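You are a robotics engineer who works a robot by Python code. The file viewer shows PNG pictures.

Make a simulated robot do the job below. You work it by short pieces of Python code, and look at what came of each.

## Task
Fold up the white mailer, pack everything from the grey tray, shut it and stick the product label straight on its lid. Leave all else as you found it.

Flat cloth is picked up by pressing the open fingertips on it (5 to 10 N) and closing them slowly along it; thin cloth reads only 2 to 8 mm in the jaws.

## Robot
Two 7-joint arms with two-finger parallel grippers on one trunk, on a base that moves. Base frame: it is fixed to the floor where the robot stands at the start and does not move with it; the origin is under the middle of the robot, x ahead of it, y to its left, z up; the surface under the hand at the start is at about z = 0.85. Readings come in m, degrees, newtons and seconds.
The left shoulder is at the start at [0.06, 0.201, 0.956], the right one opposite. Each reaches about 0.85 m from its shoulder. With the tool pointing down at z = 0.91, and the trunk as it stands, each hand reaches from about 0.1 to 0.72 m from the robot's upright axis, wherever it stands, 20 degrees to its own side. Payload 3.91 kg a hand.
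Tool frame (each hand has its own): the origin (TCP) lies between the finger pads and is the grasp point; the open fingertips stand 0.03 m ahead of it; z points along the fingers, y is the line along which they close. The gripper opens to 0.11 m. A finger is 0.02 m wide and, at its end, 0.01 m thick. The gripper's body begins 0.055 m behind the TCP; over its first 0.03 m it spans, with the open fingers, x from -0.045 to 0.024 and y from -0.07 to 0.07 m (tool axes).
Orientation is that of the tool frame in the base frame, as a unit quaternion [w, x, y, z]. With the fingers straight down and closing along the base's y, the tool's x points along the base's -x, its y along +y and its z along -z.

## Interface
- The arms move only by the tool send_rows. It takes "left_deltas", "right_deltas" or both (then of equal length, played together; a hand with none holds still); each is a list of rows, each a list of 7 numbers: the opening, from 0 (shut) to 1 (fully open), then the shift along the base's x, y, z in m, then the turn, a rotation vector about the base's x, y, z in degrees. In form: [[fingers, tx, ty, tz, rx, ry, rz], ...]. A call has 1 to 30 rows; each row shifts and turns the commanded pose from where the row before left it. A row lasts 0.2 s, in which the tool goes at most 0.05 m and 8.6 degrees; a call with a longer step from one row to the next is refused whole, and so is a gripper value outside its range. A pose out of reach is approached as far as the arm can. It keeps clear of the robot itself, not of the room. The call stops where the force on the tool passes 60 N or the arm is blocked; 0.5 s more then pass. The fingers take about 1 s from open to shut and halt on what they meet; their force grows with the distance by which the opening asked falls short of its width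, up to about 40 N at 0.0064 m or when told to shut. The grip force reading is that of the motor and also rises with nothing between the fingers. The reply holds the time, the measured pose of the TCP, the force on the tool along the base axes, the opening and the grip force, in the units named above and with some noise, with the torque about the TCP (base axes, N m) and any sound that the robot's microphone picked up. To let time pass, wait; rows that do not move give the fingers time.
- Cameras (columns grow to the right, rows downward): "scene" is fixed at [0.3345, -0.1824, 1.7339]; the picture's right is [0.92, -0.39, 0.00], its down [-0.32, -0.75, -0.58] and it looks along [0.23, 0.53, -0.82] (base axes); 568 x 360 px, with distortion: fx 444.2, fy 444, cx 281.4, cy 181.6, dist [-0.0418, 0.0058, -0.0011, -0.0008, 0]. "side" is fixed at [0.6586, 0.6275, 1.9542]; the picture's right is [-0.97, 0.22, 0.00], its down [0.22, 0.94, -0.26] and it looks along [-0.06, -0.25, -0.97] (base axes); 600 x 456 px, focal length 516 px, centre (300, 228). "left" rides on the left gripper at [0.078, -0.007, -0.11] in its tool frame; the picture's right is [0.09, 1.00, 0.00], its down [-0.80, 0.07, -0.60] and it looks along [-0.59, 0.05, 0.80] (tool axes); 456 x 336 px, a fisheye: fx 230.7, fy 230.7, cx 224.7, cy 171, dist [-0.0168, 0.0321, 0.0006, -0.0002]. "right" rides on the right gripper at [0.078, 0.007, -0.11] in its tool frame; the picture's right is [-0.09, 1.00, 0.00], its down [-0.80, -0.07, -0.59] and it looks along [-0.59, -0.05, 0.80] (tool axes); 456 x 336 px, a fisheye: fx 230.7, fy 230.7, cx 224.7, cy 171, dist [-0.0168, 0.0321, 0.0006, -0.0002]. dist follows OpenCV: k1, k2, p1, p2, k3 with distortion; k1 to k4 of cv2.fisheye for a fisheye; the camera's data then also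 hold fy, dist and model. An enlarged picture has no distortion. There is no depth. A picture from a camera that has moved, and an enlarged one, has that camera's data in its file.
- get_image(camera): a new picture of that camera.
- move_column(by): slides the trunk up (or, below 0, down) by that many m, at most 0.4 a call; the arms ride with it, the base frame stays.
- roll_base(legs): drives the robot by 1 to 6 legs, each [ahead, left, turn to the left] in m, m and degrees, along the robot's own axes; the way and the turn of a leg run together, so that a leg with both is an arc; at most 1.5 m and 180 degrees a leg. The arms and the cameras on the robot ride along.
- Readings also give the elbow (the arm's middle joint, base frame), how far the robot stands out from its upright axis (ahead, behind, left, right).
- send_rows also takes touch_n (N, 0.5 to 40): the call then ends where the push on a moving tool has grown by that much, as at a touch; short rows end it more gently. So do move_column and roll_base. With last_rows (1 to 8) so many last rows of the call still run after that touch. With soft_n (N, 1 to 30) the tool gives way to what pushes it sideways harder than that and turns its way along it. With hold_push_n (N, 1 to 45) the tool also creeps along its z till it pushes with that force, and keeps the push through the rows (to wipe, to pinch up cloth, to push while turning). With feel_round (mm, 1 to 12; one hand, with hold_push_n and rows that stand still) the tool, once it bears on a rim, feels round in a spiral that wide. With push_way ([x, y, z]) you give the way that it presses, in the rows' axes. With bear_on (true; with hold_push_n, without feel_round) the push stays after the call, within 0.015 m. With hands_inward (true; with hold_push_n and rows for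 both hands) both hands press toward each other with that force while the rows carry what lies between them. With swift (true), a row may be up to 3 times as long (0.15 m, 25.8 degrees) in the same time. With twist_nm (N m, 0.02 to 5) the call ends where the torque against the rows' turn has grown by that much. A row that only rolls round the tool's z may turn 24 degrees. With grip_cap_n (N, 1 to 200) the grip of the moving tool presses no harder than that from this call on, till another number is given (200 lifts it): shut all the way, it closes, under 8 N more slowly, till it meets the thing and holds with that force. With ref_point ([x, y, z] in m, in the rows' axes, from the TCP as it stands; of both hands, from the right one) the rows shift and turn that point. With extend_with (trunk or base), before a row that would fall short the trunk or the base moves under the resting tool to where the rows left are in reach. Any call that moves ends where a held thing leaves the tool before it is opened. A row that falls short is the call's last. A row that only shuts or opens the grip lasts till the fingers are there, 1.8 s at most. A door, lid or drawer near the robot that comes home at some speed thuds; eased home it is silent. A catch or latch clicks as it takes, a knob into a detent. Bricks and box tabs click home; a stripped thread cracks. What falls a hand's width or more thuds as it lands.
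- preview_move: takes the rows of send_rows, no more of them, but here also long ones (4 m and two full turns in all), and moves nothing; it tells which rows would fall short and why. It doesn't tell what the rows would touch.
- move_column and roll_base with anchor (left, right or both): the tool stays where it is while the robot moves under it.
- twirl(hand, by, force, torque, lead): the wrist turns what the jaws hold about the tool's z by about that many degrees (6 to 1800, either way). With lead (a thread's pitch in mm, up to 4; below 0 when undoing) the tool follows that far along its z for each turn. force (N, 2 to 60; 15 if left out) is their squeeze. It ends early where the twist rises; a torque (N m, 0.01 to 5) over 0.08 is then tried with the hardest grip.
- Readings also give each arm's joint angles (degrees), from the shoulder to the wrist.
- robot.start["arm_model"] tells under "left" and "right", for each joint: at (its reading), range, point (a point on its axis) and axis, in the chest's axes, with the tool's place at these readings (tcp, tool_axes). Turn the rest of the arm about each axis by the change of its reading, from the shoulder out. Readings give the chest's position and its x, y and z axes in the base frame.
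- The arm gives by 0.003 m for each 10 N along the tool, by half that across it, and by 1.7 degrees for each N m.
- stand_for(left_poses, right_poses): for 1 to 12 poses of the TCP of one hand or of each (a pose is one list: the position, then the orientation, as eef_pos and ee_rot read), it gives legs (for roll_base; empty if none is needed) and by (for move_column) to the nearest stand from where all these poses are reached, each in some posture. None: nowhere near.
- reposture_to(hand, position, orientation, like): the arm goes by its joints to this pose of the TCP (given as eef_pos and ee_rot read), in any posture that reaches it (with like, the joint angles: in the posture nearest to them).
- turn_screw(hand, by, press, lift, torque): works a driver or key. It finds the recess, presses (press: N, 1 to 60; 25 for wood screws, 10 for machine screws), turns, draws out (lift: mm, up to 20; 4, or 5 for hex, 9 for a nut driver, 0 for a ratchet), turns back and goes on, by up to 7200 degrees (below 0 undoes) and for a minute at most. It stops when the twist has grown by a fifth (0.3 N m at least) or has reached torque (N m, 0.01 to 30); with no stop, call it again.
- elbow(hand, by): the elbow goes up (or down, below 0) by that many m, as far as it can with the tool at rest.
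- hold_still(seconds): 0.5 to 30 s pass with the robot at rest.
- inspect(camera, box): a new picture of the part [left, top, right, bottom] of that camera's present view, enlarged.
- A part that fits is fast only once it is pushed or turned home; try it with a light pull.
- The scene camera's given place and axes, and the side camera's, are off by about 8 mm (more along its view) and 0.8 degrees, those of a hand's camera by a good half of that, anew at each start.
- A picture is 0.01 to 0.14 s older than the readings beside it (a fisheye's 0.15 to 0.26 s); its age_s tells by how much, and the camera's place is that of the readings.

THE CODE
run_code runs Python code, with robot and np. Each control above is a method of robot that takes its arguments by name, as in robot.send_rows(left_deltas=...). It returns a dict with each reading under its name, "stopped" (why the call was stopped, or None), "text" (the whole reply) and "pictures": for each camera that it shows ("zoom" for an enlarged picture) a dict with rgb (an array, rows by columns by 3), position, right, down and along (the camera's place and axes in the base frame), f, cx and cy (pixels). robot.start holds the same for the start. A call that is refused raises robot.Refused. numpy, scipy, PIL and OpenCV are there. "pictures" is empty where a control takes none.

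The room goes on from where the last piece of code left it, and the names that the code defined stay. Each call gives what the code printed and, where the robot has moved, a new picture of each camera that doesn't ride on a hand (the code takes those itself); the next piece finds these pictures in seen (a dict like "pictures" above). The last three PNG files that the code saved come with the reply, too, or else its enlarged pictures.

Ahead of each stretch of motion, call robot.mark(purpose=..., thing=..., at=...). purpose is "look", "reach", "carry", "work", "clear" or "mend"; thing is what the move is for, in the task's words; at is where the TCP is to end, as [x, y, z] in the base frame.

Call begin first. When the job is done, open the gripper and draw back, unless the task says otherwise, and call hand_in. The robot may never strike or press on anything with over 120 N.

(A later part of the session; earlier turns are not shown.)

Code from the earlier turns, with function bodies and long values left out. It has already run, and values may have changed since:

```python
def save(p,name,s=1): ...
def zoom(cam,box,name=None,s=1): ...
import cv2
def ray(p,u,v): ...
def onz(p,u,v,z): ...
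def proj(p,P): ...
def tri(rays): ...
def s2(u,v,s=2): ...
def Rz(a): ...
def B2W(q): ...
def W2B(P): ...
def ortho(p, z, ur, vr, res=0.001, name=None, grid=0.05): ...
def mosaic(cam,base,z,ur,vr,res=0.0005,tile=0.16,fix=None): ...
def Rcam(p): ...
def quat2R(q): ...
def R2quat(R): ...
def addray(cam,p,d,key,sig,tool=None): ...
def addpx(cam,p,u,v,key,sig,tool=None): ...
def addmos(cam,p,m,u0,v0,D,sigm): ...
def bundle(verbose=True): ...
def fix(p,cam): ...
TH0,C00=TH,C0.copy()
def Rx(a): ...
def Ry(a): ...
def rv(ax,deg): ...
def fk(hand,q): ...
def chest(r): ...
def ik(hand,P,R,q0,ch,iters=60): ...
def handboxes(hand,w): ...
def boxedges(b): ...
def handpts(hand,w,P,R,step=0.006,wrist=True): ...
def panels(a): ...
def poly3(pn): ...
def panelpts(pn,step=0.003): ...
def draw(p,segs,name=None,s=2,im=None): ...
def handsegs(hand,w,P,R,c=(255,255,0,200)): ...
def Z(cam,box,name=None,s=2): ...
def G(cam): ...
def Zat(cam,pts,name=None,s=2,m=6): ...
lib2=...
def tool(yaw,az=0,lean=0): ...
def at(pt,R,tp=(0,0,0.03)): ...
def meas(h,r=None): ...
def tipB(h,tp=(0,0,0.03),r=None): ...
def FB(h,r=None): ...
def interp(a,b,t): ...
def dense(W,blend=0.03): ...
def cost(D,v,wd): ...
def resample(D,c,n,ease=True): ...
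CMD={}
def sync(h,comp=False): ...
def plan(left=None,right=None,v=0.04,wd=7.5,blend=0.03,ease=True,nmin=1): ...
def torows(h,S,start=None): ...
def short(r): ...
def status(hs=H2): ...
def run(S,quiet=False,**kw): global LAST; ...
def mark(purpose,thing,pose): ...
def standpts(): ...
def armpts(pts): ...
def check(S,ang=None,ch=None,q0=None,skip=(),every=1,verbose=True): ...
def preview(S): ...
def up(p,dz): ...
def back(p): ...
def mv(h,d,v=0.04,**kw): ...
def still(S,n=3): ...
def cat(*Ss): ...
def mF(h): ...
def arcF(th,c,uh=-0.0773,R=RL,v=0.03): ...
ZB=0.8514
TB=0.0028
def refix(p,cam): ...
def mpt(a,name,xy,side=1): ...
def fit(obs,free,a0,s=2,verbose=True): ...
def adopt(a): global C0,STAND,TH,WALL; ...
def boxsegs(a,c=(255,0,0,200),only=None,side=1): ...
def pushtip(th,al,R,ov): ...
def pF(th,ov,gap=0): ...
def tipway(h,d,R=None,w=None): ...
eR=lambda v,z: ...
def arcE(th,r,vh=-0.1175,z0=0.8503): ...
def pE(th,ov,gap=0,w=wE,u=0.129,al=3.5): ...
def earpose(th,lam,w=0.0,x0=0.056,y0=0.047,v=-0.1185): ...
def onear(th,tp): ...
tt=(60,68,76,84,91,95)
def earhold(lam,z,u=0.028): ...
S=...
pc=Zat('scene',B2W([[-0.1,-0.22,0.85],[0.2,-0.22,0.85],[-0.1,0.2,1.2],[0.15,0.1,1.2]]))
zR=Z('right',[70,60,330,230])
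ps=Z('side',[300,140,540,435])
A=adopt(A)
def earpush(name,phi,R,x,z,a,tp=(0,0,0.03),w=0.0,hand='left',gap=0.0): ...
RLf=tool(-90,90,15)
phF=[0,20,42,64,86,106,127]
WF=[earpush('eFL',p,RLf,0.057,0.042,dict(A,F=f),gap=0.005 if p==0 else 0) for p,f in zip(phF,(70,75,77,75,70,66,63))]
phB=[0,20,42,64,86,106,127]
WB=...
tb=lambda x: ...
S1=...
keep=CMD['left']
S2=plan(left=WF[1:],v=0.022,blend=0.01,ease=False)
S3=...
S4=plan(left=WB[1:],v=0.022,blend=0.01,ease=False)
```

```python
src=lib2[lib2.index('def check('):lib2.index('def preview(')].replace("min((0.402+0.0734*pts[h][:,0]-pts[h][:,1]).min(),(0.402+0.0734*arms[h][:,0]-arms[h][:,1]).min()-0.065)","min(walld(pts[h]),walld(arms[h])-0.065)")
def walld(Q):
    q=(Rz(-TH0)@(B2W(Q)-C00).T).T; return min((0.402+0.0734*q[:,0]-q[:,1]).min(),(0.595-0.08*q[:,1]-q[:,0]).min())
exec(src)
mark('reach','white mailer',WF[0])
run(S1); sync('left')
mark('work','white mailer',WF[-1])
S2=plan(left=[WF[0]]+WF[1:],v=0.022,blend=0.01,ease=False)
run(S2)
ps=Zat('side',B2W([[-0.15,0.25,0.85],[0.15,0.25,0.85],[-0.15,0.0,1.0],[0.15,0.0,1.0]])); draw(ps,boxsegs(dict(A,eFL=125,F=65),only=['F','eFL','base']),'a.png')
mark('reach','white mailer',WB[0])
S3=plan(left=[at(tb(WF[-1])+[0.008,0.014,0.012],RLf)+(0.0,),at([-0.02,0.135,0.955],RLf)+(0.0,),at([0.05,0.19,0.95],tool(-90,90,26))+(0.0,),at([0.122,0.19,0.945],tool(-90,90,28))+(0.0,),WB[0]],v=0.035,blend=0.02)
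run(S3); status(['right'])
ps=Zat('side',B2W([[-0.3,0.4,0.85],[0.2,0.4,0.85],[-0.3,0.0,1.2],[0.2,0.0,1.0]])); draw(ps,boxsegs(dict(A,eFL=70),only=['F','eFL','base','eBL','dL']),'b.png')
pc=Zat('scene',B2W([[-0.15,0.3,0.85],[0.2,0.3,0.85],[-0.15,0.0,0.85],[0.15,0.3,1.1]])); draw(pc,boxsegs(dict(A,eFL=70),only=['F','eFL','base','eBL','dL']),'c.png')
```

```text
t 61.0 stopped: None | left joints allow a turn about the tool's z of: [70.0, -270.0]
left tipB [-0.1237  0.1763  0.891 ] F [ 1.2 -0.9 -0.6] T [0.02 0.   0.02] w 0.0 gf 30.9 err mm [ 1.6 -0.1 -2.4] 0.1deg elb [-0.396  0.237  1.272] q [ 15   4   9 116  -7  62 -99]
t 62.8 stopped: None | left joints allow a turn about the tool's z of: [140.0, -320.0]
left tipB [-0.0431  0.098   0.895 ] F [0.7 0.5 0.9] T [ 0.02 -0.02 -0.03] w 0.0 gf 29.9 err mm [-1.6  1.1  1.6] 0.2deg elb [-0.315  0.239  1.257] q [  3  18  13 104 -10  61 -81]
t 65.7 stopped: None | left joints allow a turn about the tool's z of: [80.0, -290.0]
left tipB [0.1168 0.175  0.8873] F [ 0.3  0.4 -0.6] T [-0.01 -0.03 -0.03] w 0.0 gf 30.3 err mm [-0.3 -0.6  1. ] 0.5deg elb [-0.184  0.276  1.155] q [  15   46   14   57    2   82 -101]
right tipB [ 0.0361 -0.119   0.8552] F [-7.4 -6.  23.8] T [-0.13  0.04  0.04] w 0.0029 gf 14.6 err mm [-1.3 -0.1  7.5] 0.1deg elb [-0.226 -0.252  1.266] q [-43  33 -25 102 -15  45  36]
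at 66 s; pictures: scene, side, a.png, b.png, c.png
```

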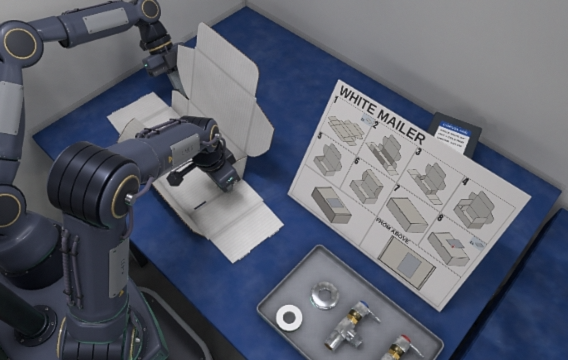

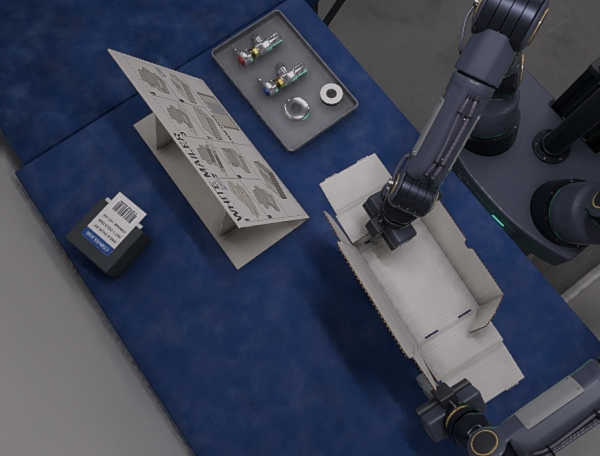

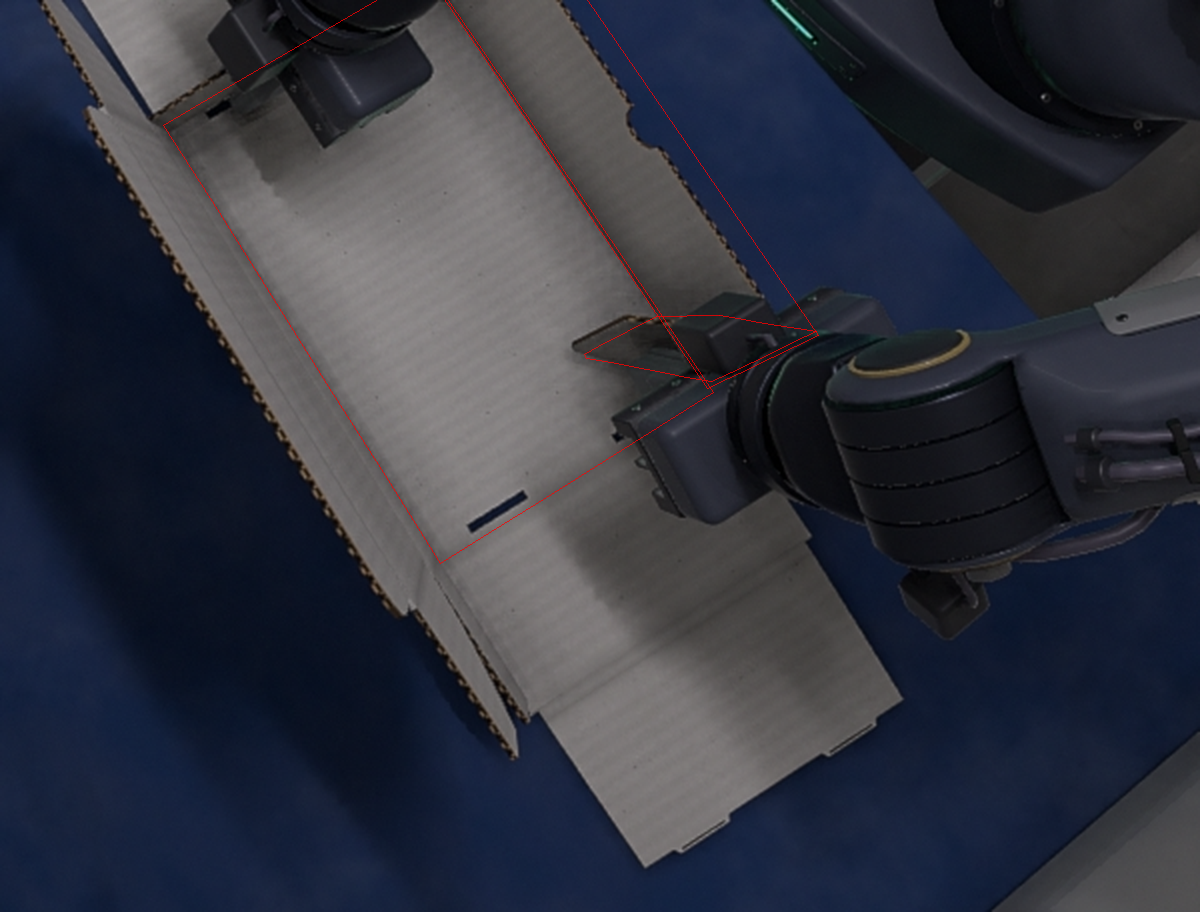

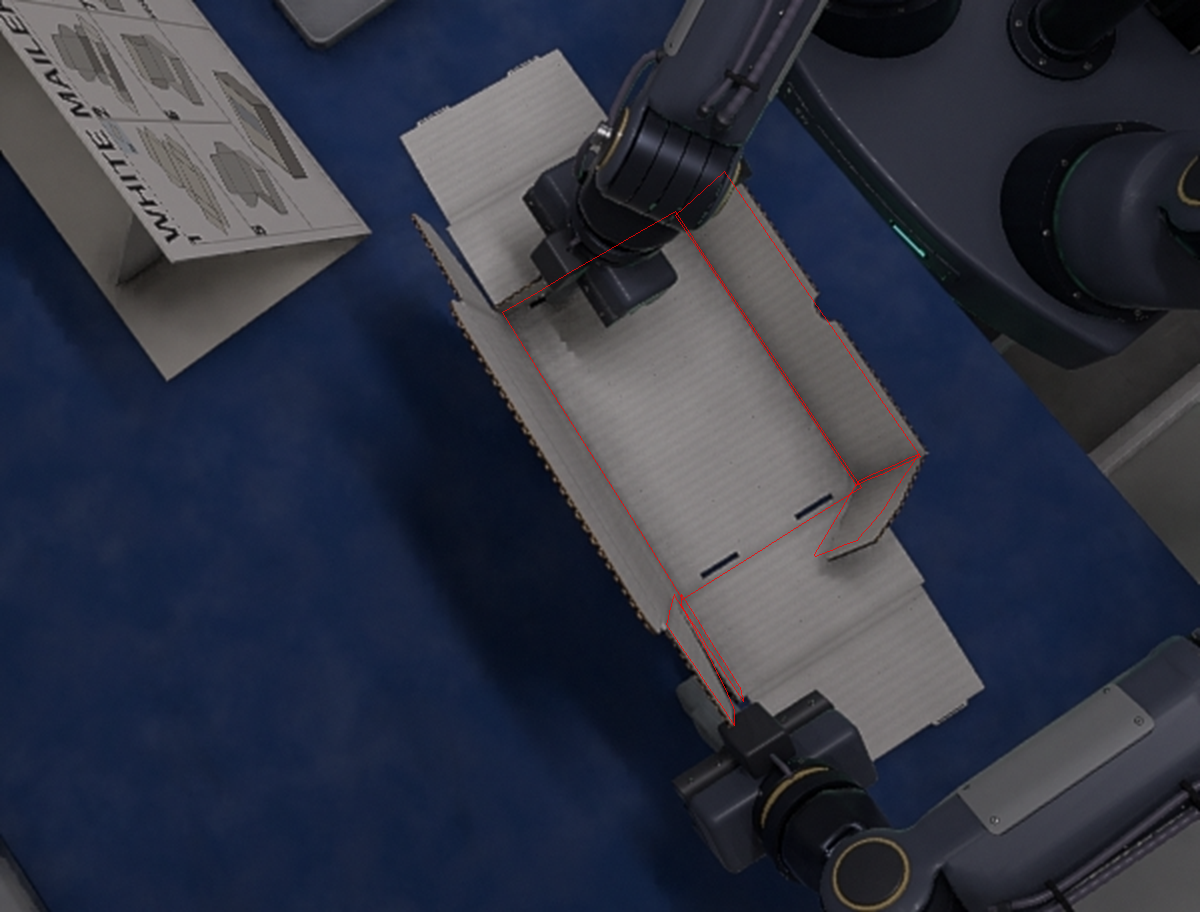

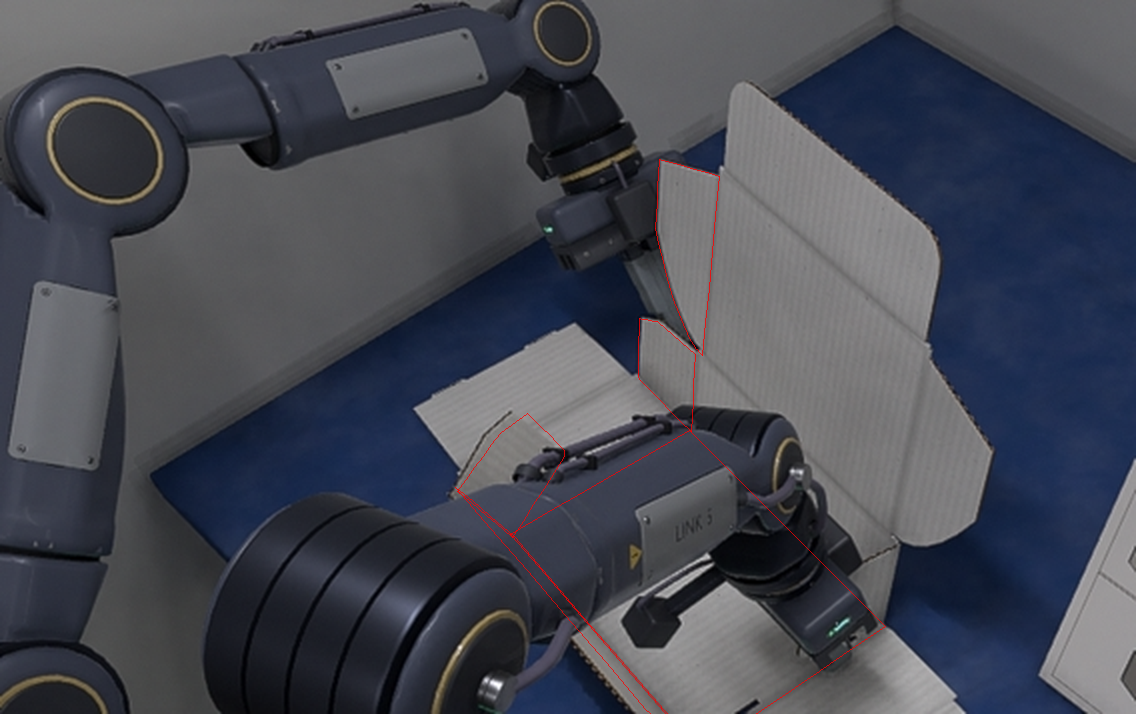

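```python
mark('work','white mailer',WB[-1])
S4=plan(left=WB[1:],v=0.022,blend=0.01,ease=False); run(S4)
RP=tool(-90,90,5)
top=at([-0.004,0.14,0.955],RP)+(0.10,)
S5=plan(left=[at(tb(WB[-1])+[-0.008,0.012,0.012],tool(-90,90,16))+(0.0,),at([0.015,0.13,0.95],tool(-90,90,10))+(0.0,),at([0.0,0.138,0.958],RP)+(0.05,),top],v=0.03,blend=0.015)
check(S5,ang=dict(A,eFL=63),skip=('eBL',))
mark('reach','white mailer',top)
run(S5); status(['right'])
A.update(eFL=63,eBL=63,F=70)
zL=Z('left',[90,50,360,230]); zL['s']=2.4; draw(zL,boxsegs(A,only=['F','eFL','base','eBL','B']),'a.png',2.4)
ps=Zat('side',B2W([[-0.15,0.22,0.85],[0.15,0.22,0.85],[-0.15,0.05,0.95],[0.15,0.05,0.95]])); draw(ps,boxsegs(A,only=['F','eFL','base','eBL','B']),'b.png')
pc=Zat('scene',B2W([[-0.12,0.2,0.85],[0.12,0.2,0.85],[-0.12,0.08,0.85],[0.1,0.2,1.0]])); draw(pc,boxsegs(A,only=['F','eFL','base','eBL','B']),'c.png')
```

```text
t 67.6 stopped: None | left joints allow a turn about the tool's z of: [120.0, -310.0]
left tipB [0.0348 0.0977 0.8935] F [-0.5  0.3  0. ] T [-0.02  0.02 -0.02] w 0.0 gf 30.0 err mm [0.  1.2 0.1] 0.1deg elb [-0.248  0.238  1.229] q [  2  30  12  87  -9  66 -84]
8 rows {'left -ikerr': (-0.0001, 3), 'left jmargin': (38.1741, (4, 6)), 'left wall': (0.0782, 0), 'left stand': (0.3405, 0), 'left table': (0.0507, 0), 'hand-hand': (0.1606, 0), 'arm-arm': (0.1889, 0)}
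{'left': array([ -3,  20,  10,  88, -19,  76, -78])}
t 69.4 stopped: None | left joints allow a turn about the tool's z of: [100.0, -320.0]
left tipB [-0.0034  0.1419  0.9551] F [-0.4 -0.8 -0.9] T [ 0.01 -0.04 -0.02] w 0.0996 gf 0.0 err mm [0.6 1.8 0.1] 0.3deg elb [-0.303  0.228  1.256] q [ -3  20  10  89 -19  77 -78]
right tipB [ 0.0364 -0.119   0.8551] F [-4.8 -4.7 23.1] T [-0.14  0.14  0.09] w 0.0029 gf 15.2 err mm [-1.1  0.1  7.4] 0.3deg elb [-0.225 -0.251  1.266] q [-43  33 -25 102 -15  45  36]
at 69 s; pictures: scene, side, a.png, b.png, c.png
```

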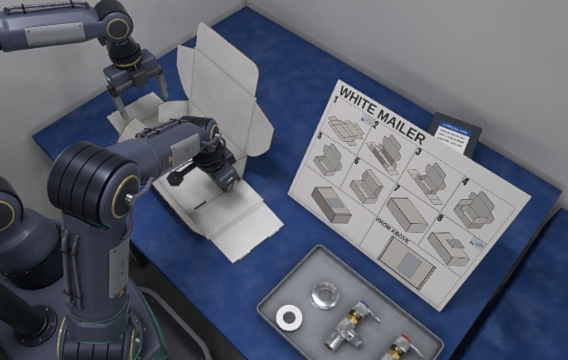

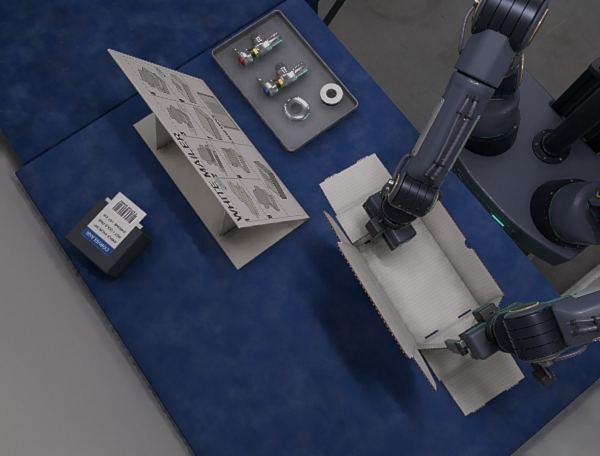

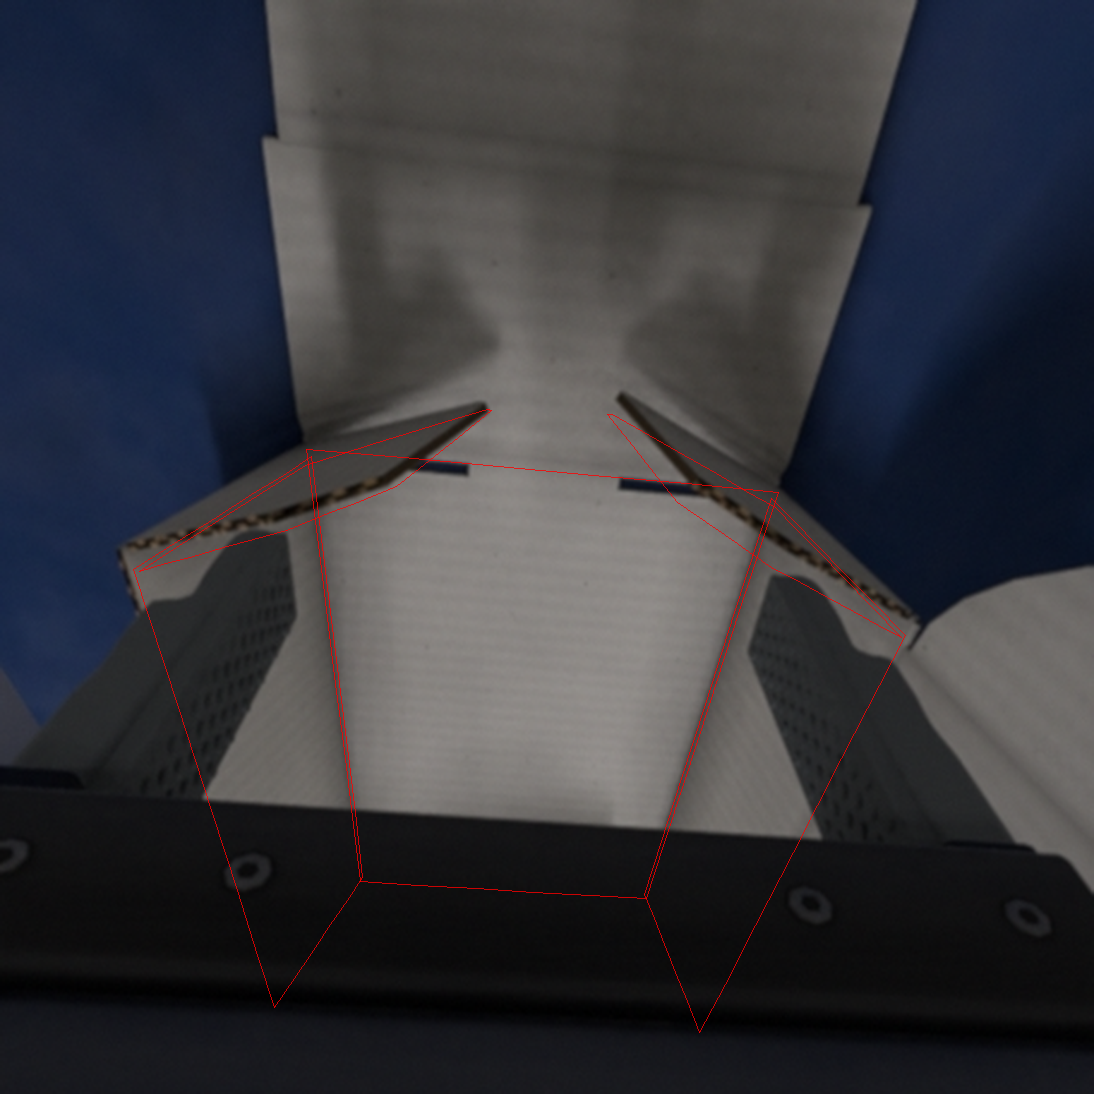

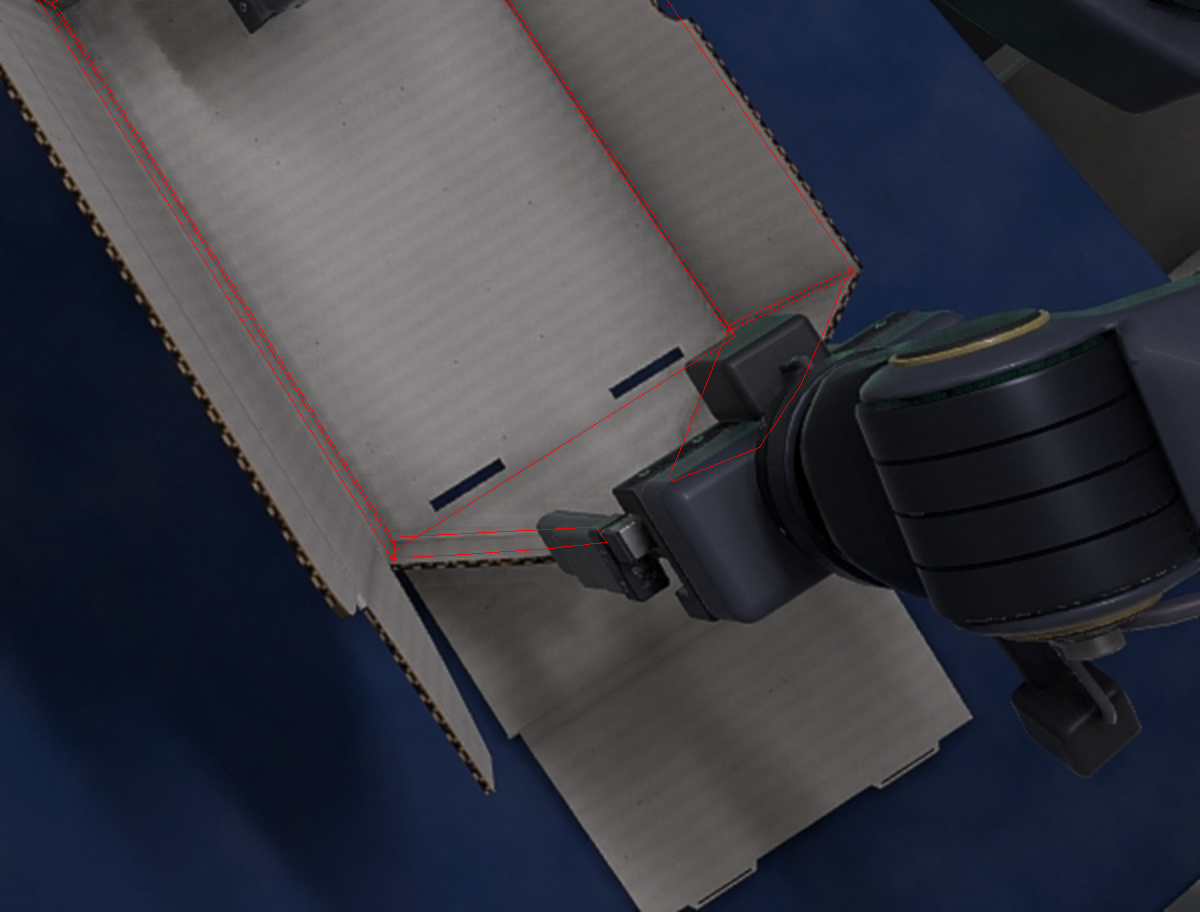

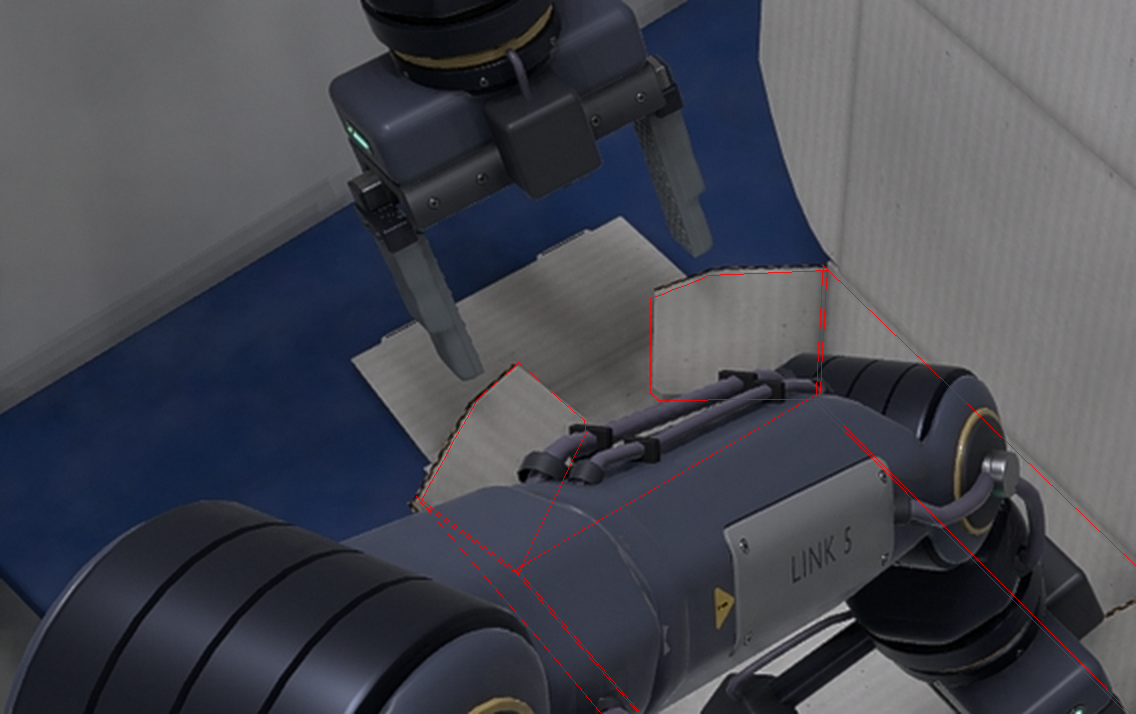

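```python
for n,(a,b) in dict(F1=((388,477),(473,402)),F2=((484,404),(517,363)),B1=((694,486),(708,270)),B2=((621,395),(653,291)),Froot=((122,549),(414,505)),Broot=((917,621),(829,265))).items():
    P,e=tri([ray(zL,*s2(*a,2.4)),ray(pc,*s2(*b))]); print(n,W2B(P),np.round(e[0]*1000,1))
for n,xy in (('eFL',(0.051,0.0725)),('eFL',(0.0755,0.06)),('eBL',(0.051,-0.0725)),('eBL',(0.0755,-0.06)),('eFL',(0,0.076)),('eBL',(0,-0.076))): print(n,mpt(A,n,xy,0))
```

```text
F1 [-0.0495  0.1522  0.9208] 10.3
F2 [-0.0247  0.1683  0.9143] 7.1
B1 [0.0454 0.1525 0.923 ] 12.5
B2 [0.0247 0.1688 0.9138] 11.5
Froot [-0.1075  0.1223  0.9201] 1.3
Broot [0.1011 0.1226 0.9228] 0.1
eFL [-0.0611  0.1427  0.9351]
eFL [-0.0363  0.1538  0.9308]
eBL [0.0536 0.1427 0.9331]
eBL [0.0293 0.1538 0.9266]
eFL [-0.105   0.1195  0.9228]
eBL [0.0984 0.1195 0.9249]
at 69 s; pictures: none, as the robot has not moved
```

```python
for n,(a,b) in dict(F1=((275,521),(473,402)),F2=((388,477),(517,363)),B1=((775,541),(708,270)),B2=((694,486),(653,291)),Bbot=((621,395),(652,392))).items():
    P,e=tri([ray(zL,*s2(*a,2.4)),ray(pc,*s2(*b))]); print(n,W2B(P),np.round(e[0]*1000,1))
for Fw,ph in ((70,63),(80,80),(90,90),(90,100),(90,110),(91,110)): print(Fw,ph,mpt({'F':Fw,'eFL':ph},'eFL',(0.051,0.0725),0))
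```

```text
F1 [-0.0628  0.1427  0.934 ] 0.4
F2 [-0.0369  0.154   0.9303] 0.8
B1 [0.0542 0.1467 0.9307] 1.4
B2 [0.032  0.1567 0.926 ] 0.2
Bbot [0.018  0.1569 0.8714] 0.6
70 63 [-0.0611  0.1427  0.9351]
80 80 [-0.0421  0.1284  0.9315]
90 90 [-0.028   0.1195  0.9239]
90 100 [-0.0288  0.1106  0.9239]
90 110 [-0.0311  0.1021  0.9239]
91 110 [-0.0298  0.1021  0.9231]
at 69 s; pictures: none, as the robot has not moved
```

```python
def twotip(cF,cB,dz=0,extra=0.007):
    c=(cF+cB)/2; d=cB-cF; tilt=np.degrees(np.arctan2(d[2],d[0]))
    R=rv([0,1,0],-tilt)@tool(-90,90,1)
    return at(c+[0,0,dz],R)+(min(0.11,np.hypot(d[0],d[2])-extra),)
cF=np.array([-0.0625,0.1435,0.9345]); cB=np.array([0.0545,0.1455,0.9318])
sync('left')
mark('reach','white mailer',twotip(cF,cB))
run(still(plan(left=[twotip(cF,cB,0.005)],v=0.012,ease=False),1))
run(mv('left',[0,0,-0.011],v=0.0015),touch_n=5)
zL=Z('left',[90,50,360,230]); zL['s']=2.4; draw(zL,boxsegs(A,only=['eFL','eBL']),'a.png',2.4)
pc=Zat('scene',B2W([[-0.12,0.2,0.85],[0.12,0.2,0.85],[-0.12,0.08,0.85],[0.1,0.2,1.0]])); draw(pc,[],'b.png')
```

```text
t 70.2 stopped: None | left joints allow a turn about the tool's z of: [100.0, -320.0]
left tipB [-0.0046  0.1435  0.9384] F [-0.8  0.8  0.8] T [-0.01  0.03 -0.02] w 0.1099 gf 0.1 err mm [-0.5 -0.8  0.3] 0.3deg elb [-0.289  0.225  1.254] q [ -4  22  10  90 -22  76 -76]
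t 71.9 stopped: stopped in row 6 (left hand): the force on the tool changed by as much as was asked; the commanded pose now lies on the row's line, as far along as the tool got | left joints allow a turn about the tool's z of: [100.0, -320.0] | stopped in row 6 (left hand): the force on the tool changed by as much as was asked; the commanded pose now lies on the row's line, as far along as the tool got
left tipB [-0.0051  0.1439  0.9352] F [-0.3  1.   0.1] T [-0.01 -0.06 -0.01] w 0.1099 gf 0.1 err mm [-0.   0.2  0. ] 0.0deg elb [-0.293  0.226  1.254] q [ -4  22  10  90 -22  75 -76]
at 72 s; pictures: scene, side, a.png, b.png
```

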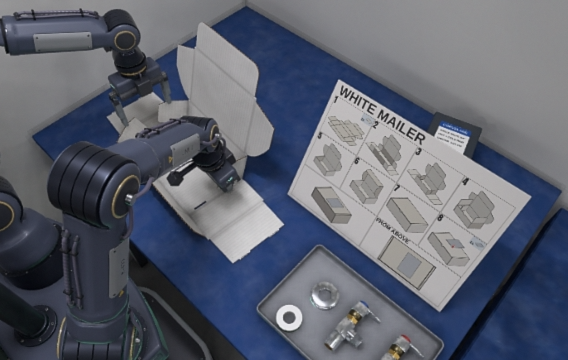

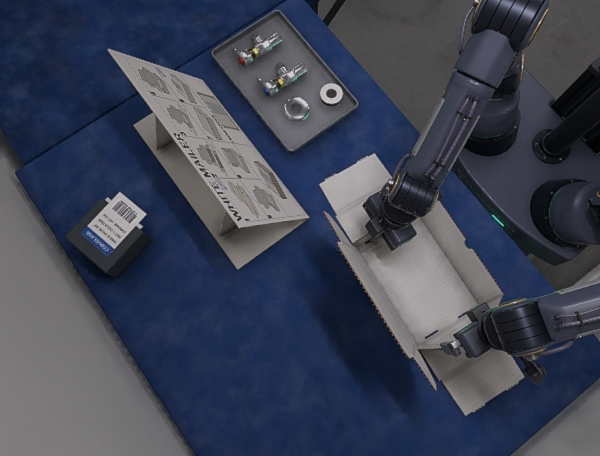

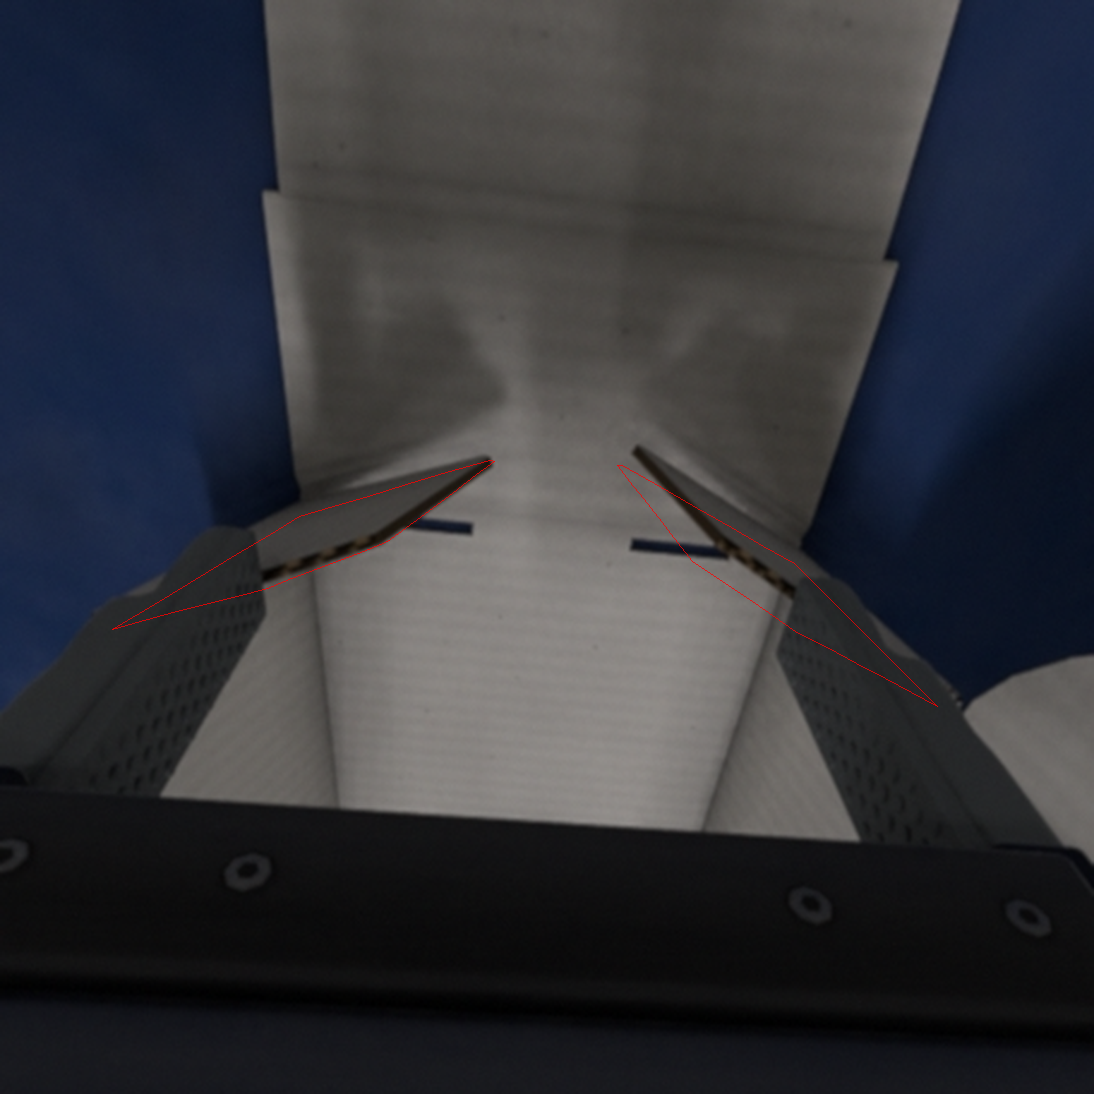

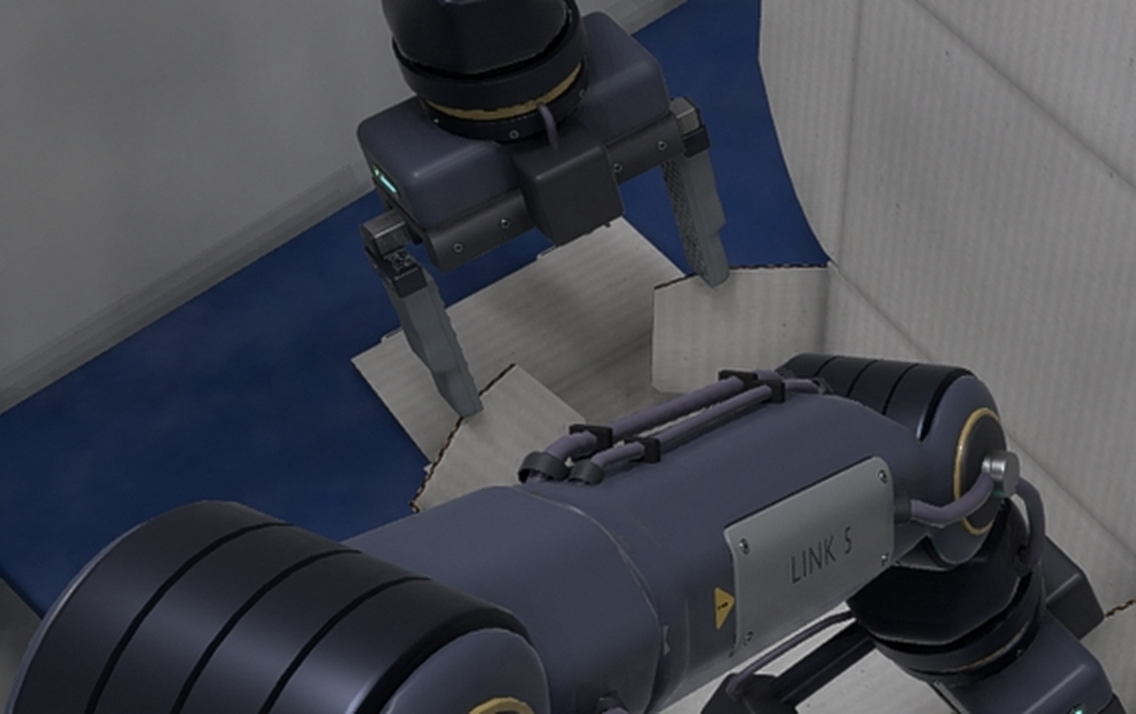

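```python
cF0=np.array([-0.0635,0.146,0.9350]); cB0=np.array([0.0535,0.146,0.9322])
pre=twotip(cF0,cB0,-0.0055)
mark('work','white mailer',pre)
run(still({'left':[interp(CMD['left'],pre,0.5),pre]},2)); print(mF('left'))
Pm,Rm=meas('right'); CMD['right']=(Pm+[0,0,-0.011],Rm,0.0)
r1=(Pm+[0,0,-0.005],Rm,0.008); r2=(Pm+[0,0,0.003],Rm,0.014)
run(still({'right':[r1,r2]},1),grip_cap_n=200); status(['left'])
def corners(t):
    ph=63+40*min(1,t/0.75)
    f=mpt({'F':70+21*t,'eFL':ph},'eFL',(0.051,0.0725),0); b=mpt({'B':75+16*t,'eBL':ph},'eBL',(0.051,-0.0725),0)
    f0=mpt({'F':70,'eFL':63},'eFL',(0.051,0.0725),0); b0=mpt({'B':75,'eBL':63},'eBL',(0.051,-0.0725),0)
    return f+(cF0-f0)*(1-t), b+(cB0-b0)*(1-t)
ts=np.linspace(0,1,10)[1:]
P_=[twotip(*corners(t),-0.0055) for t in ts]
P_=[(p[0],p[1],P_[min(i+1,len(P_)-1)][2]) for i,p in enumerate(P_)]
print([round(p[2],4) for p in P_])
zL=Z('left',[90,50,360,230]); draw(zL,[],'a.png',2.4)
```

```text
t 72.9 stopped: None | left joints allow a turn about the tool's z of: [100.0, -320.0]
left tipB [-0.0046  0.1461  0.9341] F [ 2.8 -0.5 11. ] T [ 0.03 -0.04 -0.06] w 0.1099 gf 0.1 err mm [0.3 0.  6. ] 0.3deg elb [-0.289  0.225  1.255] q [ -4  22   9  90 -23  75 -76]
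[ 2.14  0.88 10.95]
t 74.5 stopped: None | right joints allow a turn about the tool's z of: [200.0, -240.0]
right tipB [ 0.039  -0.1181  0.8586] F [-0.2  0.2 -0.1] T [ 0.03 -0.01 -0.01] w 0.0136 gf 0.1 err mm [2.8 0.8 0.5] 0.3deg elb [-0.226 -0.251  1.264] q [-43  33 -25 102 -15  46  36]
left tipB [-0.0027  0.1471  0.9329] F [ 1.5  2.1 11.9] T [ 0.06 -0.17 -0.02] w 0.1099 gf 0.1 err mm [2.2 1.  4.8] 0.4deg elb [-0.291  0.226  1.254] q [ -4  22   9  91 -23  75 -76]
[np.float64(0.0905), np.float64(0.0822), np.float64(0.0751), np.float64(0.0691), np.float64(0.0643), np.float64(0.0601), np.float64(0.0545), np.float64(0.0491), np.float64(0.0491)]
at 75 s; pictures: scene, side, a.png
```

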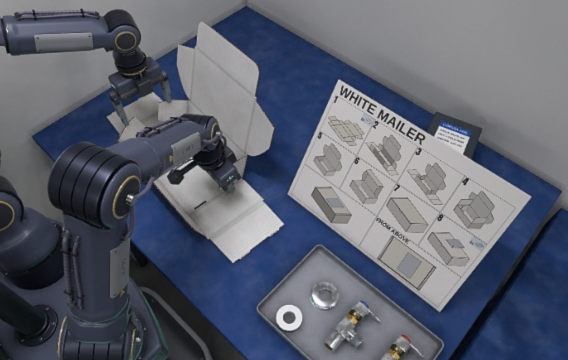

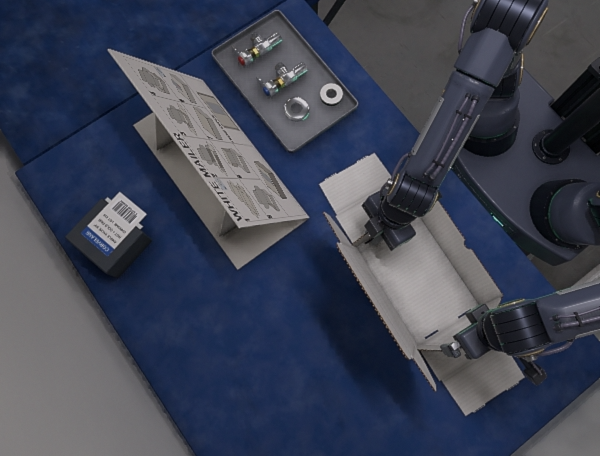

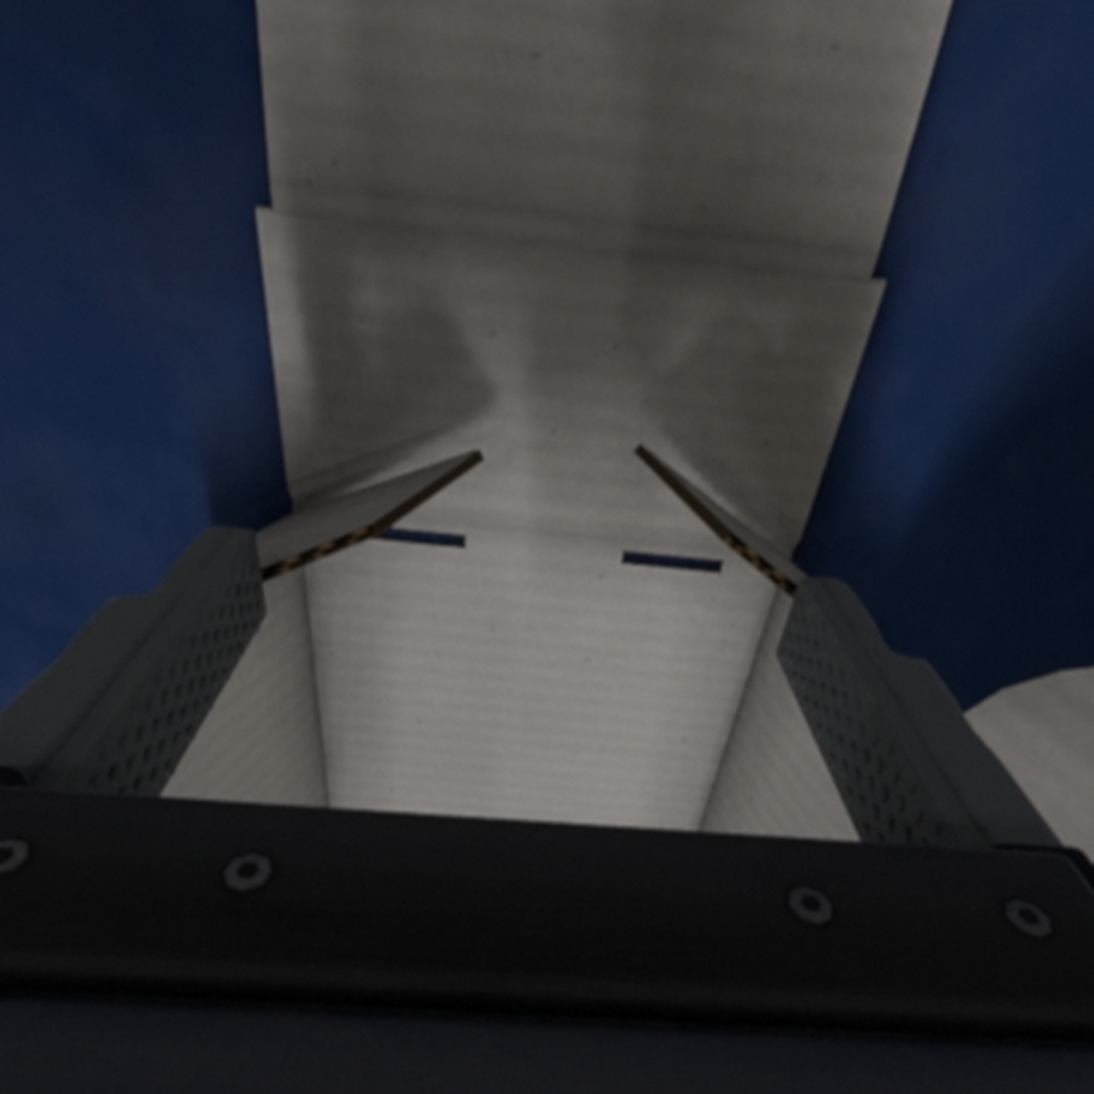

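```python
P_[0]=(P_[0][0],P_[0][1],0.095)
Aend=dict(A,F=91,B=91,eFL=103,eBL=103,lid=0)
check({'left':P_[-1:]},ang=Aend,skip=('eFL','eBL')); check({'right':[CMD['right']]},ang=Aend,skip=('eBR','base','oR'))
mark('work','white mailer',P_[-1])
run(still({'left':P_},2)); print(mF('left')); status(['right'])
zL=Z('left',[90,50,360,230]); zL['s']=2.4; draw(zL,boxsegs(Aend,only=['F','B','base','eFL','eBL']),'a.png',2.4)
pc=Zat('scene',B2W([[-0.1,-0.22,0.85],[0.2,-0.22,0.85],[-0.1,0.2,1.2],[0.15,0.1,1.2]])); draw(pc,boxsegs(Aend),'b.png')
ps=Z('side',[300,140,540,435]); draw(ps,boxsegs(Aend),'c.png')
```

```text
1 rows {'left -ikerr': (-0.0, 0), 'left jmargin': (43.8981, (0, 6)), 'left wall': (0.0987, 0), 'left stand': (0.3388, 0), 'left table': (0.0673, 0), 'hand-hand': (0.1207, 0), 'arm-arm': (0.1301, 0)}
{'left': array([ -8,  24,  10,  93, -24,  71, -70])}
1 rows {'right -ikerr': (-0.0, 0), 'right jmargin': (49.6992, (0, 4)), 'right wall': (0.4555, 0), 'right stand': (0.1259, 0), 'right table': (0.0061, 0), 'hand-hand': (0.1601, 0), 'arm-arm': (0.1694, 0)}
{'right': array([-44,  32, -25, 102, -15,  46,  37])}
t 76.8 stopped: None | left joints allow a turn about the tool's z of: [110.0, -310.0]
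left tipB [0.001  0.1086 0.925 ] F [-0.8  0.4 18.8] T [ 0.09 -0.15  0.03] w 0.0484 gf 0.0 err mm [0.8 0.5 7.5] 0.5deg elb [-0.279  0.215  1.252] q [ -8  24  10  92 -24  72 -70]
[-0.64  1.46 18.89]
right tipB [ 0.039  -0.1183  0.8584] F [ 0.4 -0.8  0.2] T [ 0.01 -0.01  0.02] w 0.014 gf 0.2 err mm [2.7 0.6 0.3] 0.3deg elb [-0.225 -0.254  1.268] q [-43  33 -25 102 -14  46  36]
at 77 s; pictures: scene, side, a.png, b.png, c.png
```

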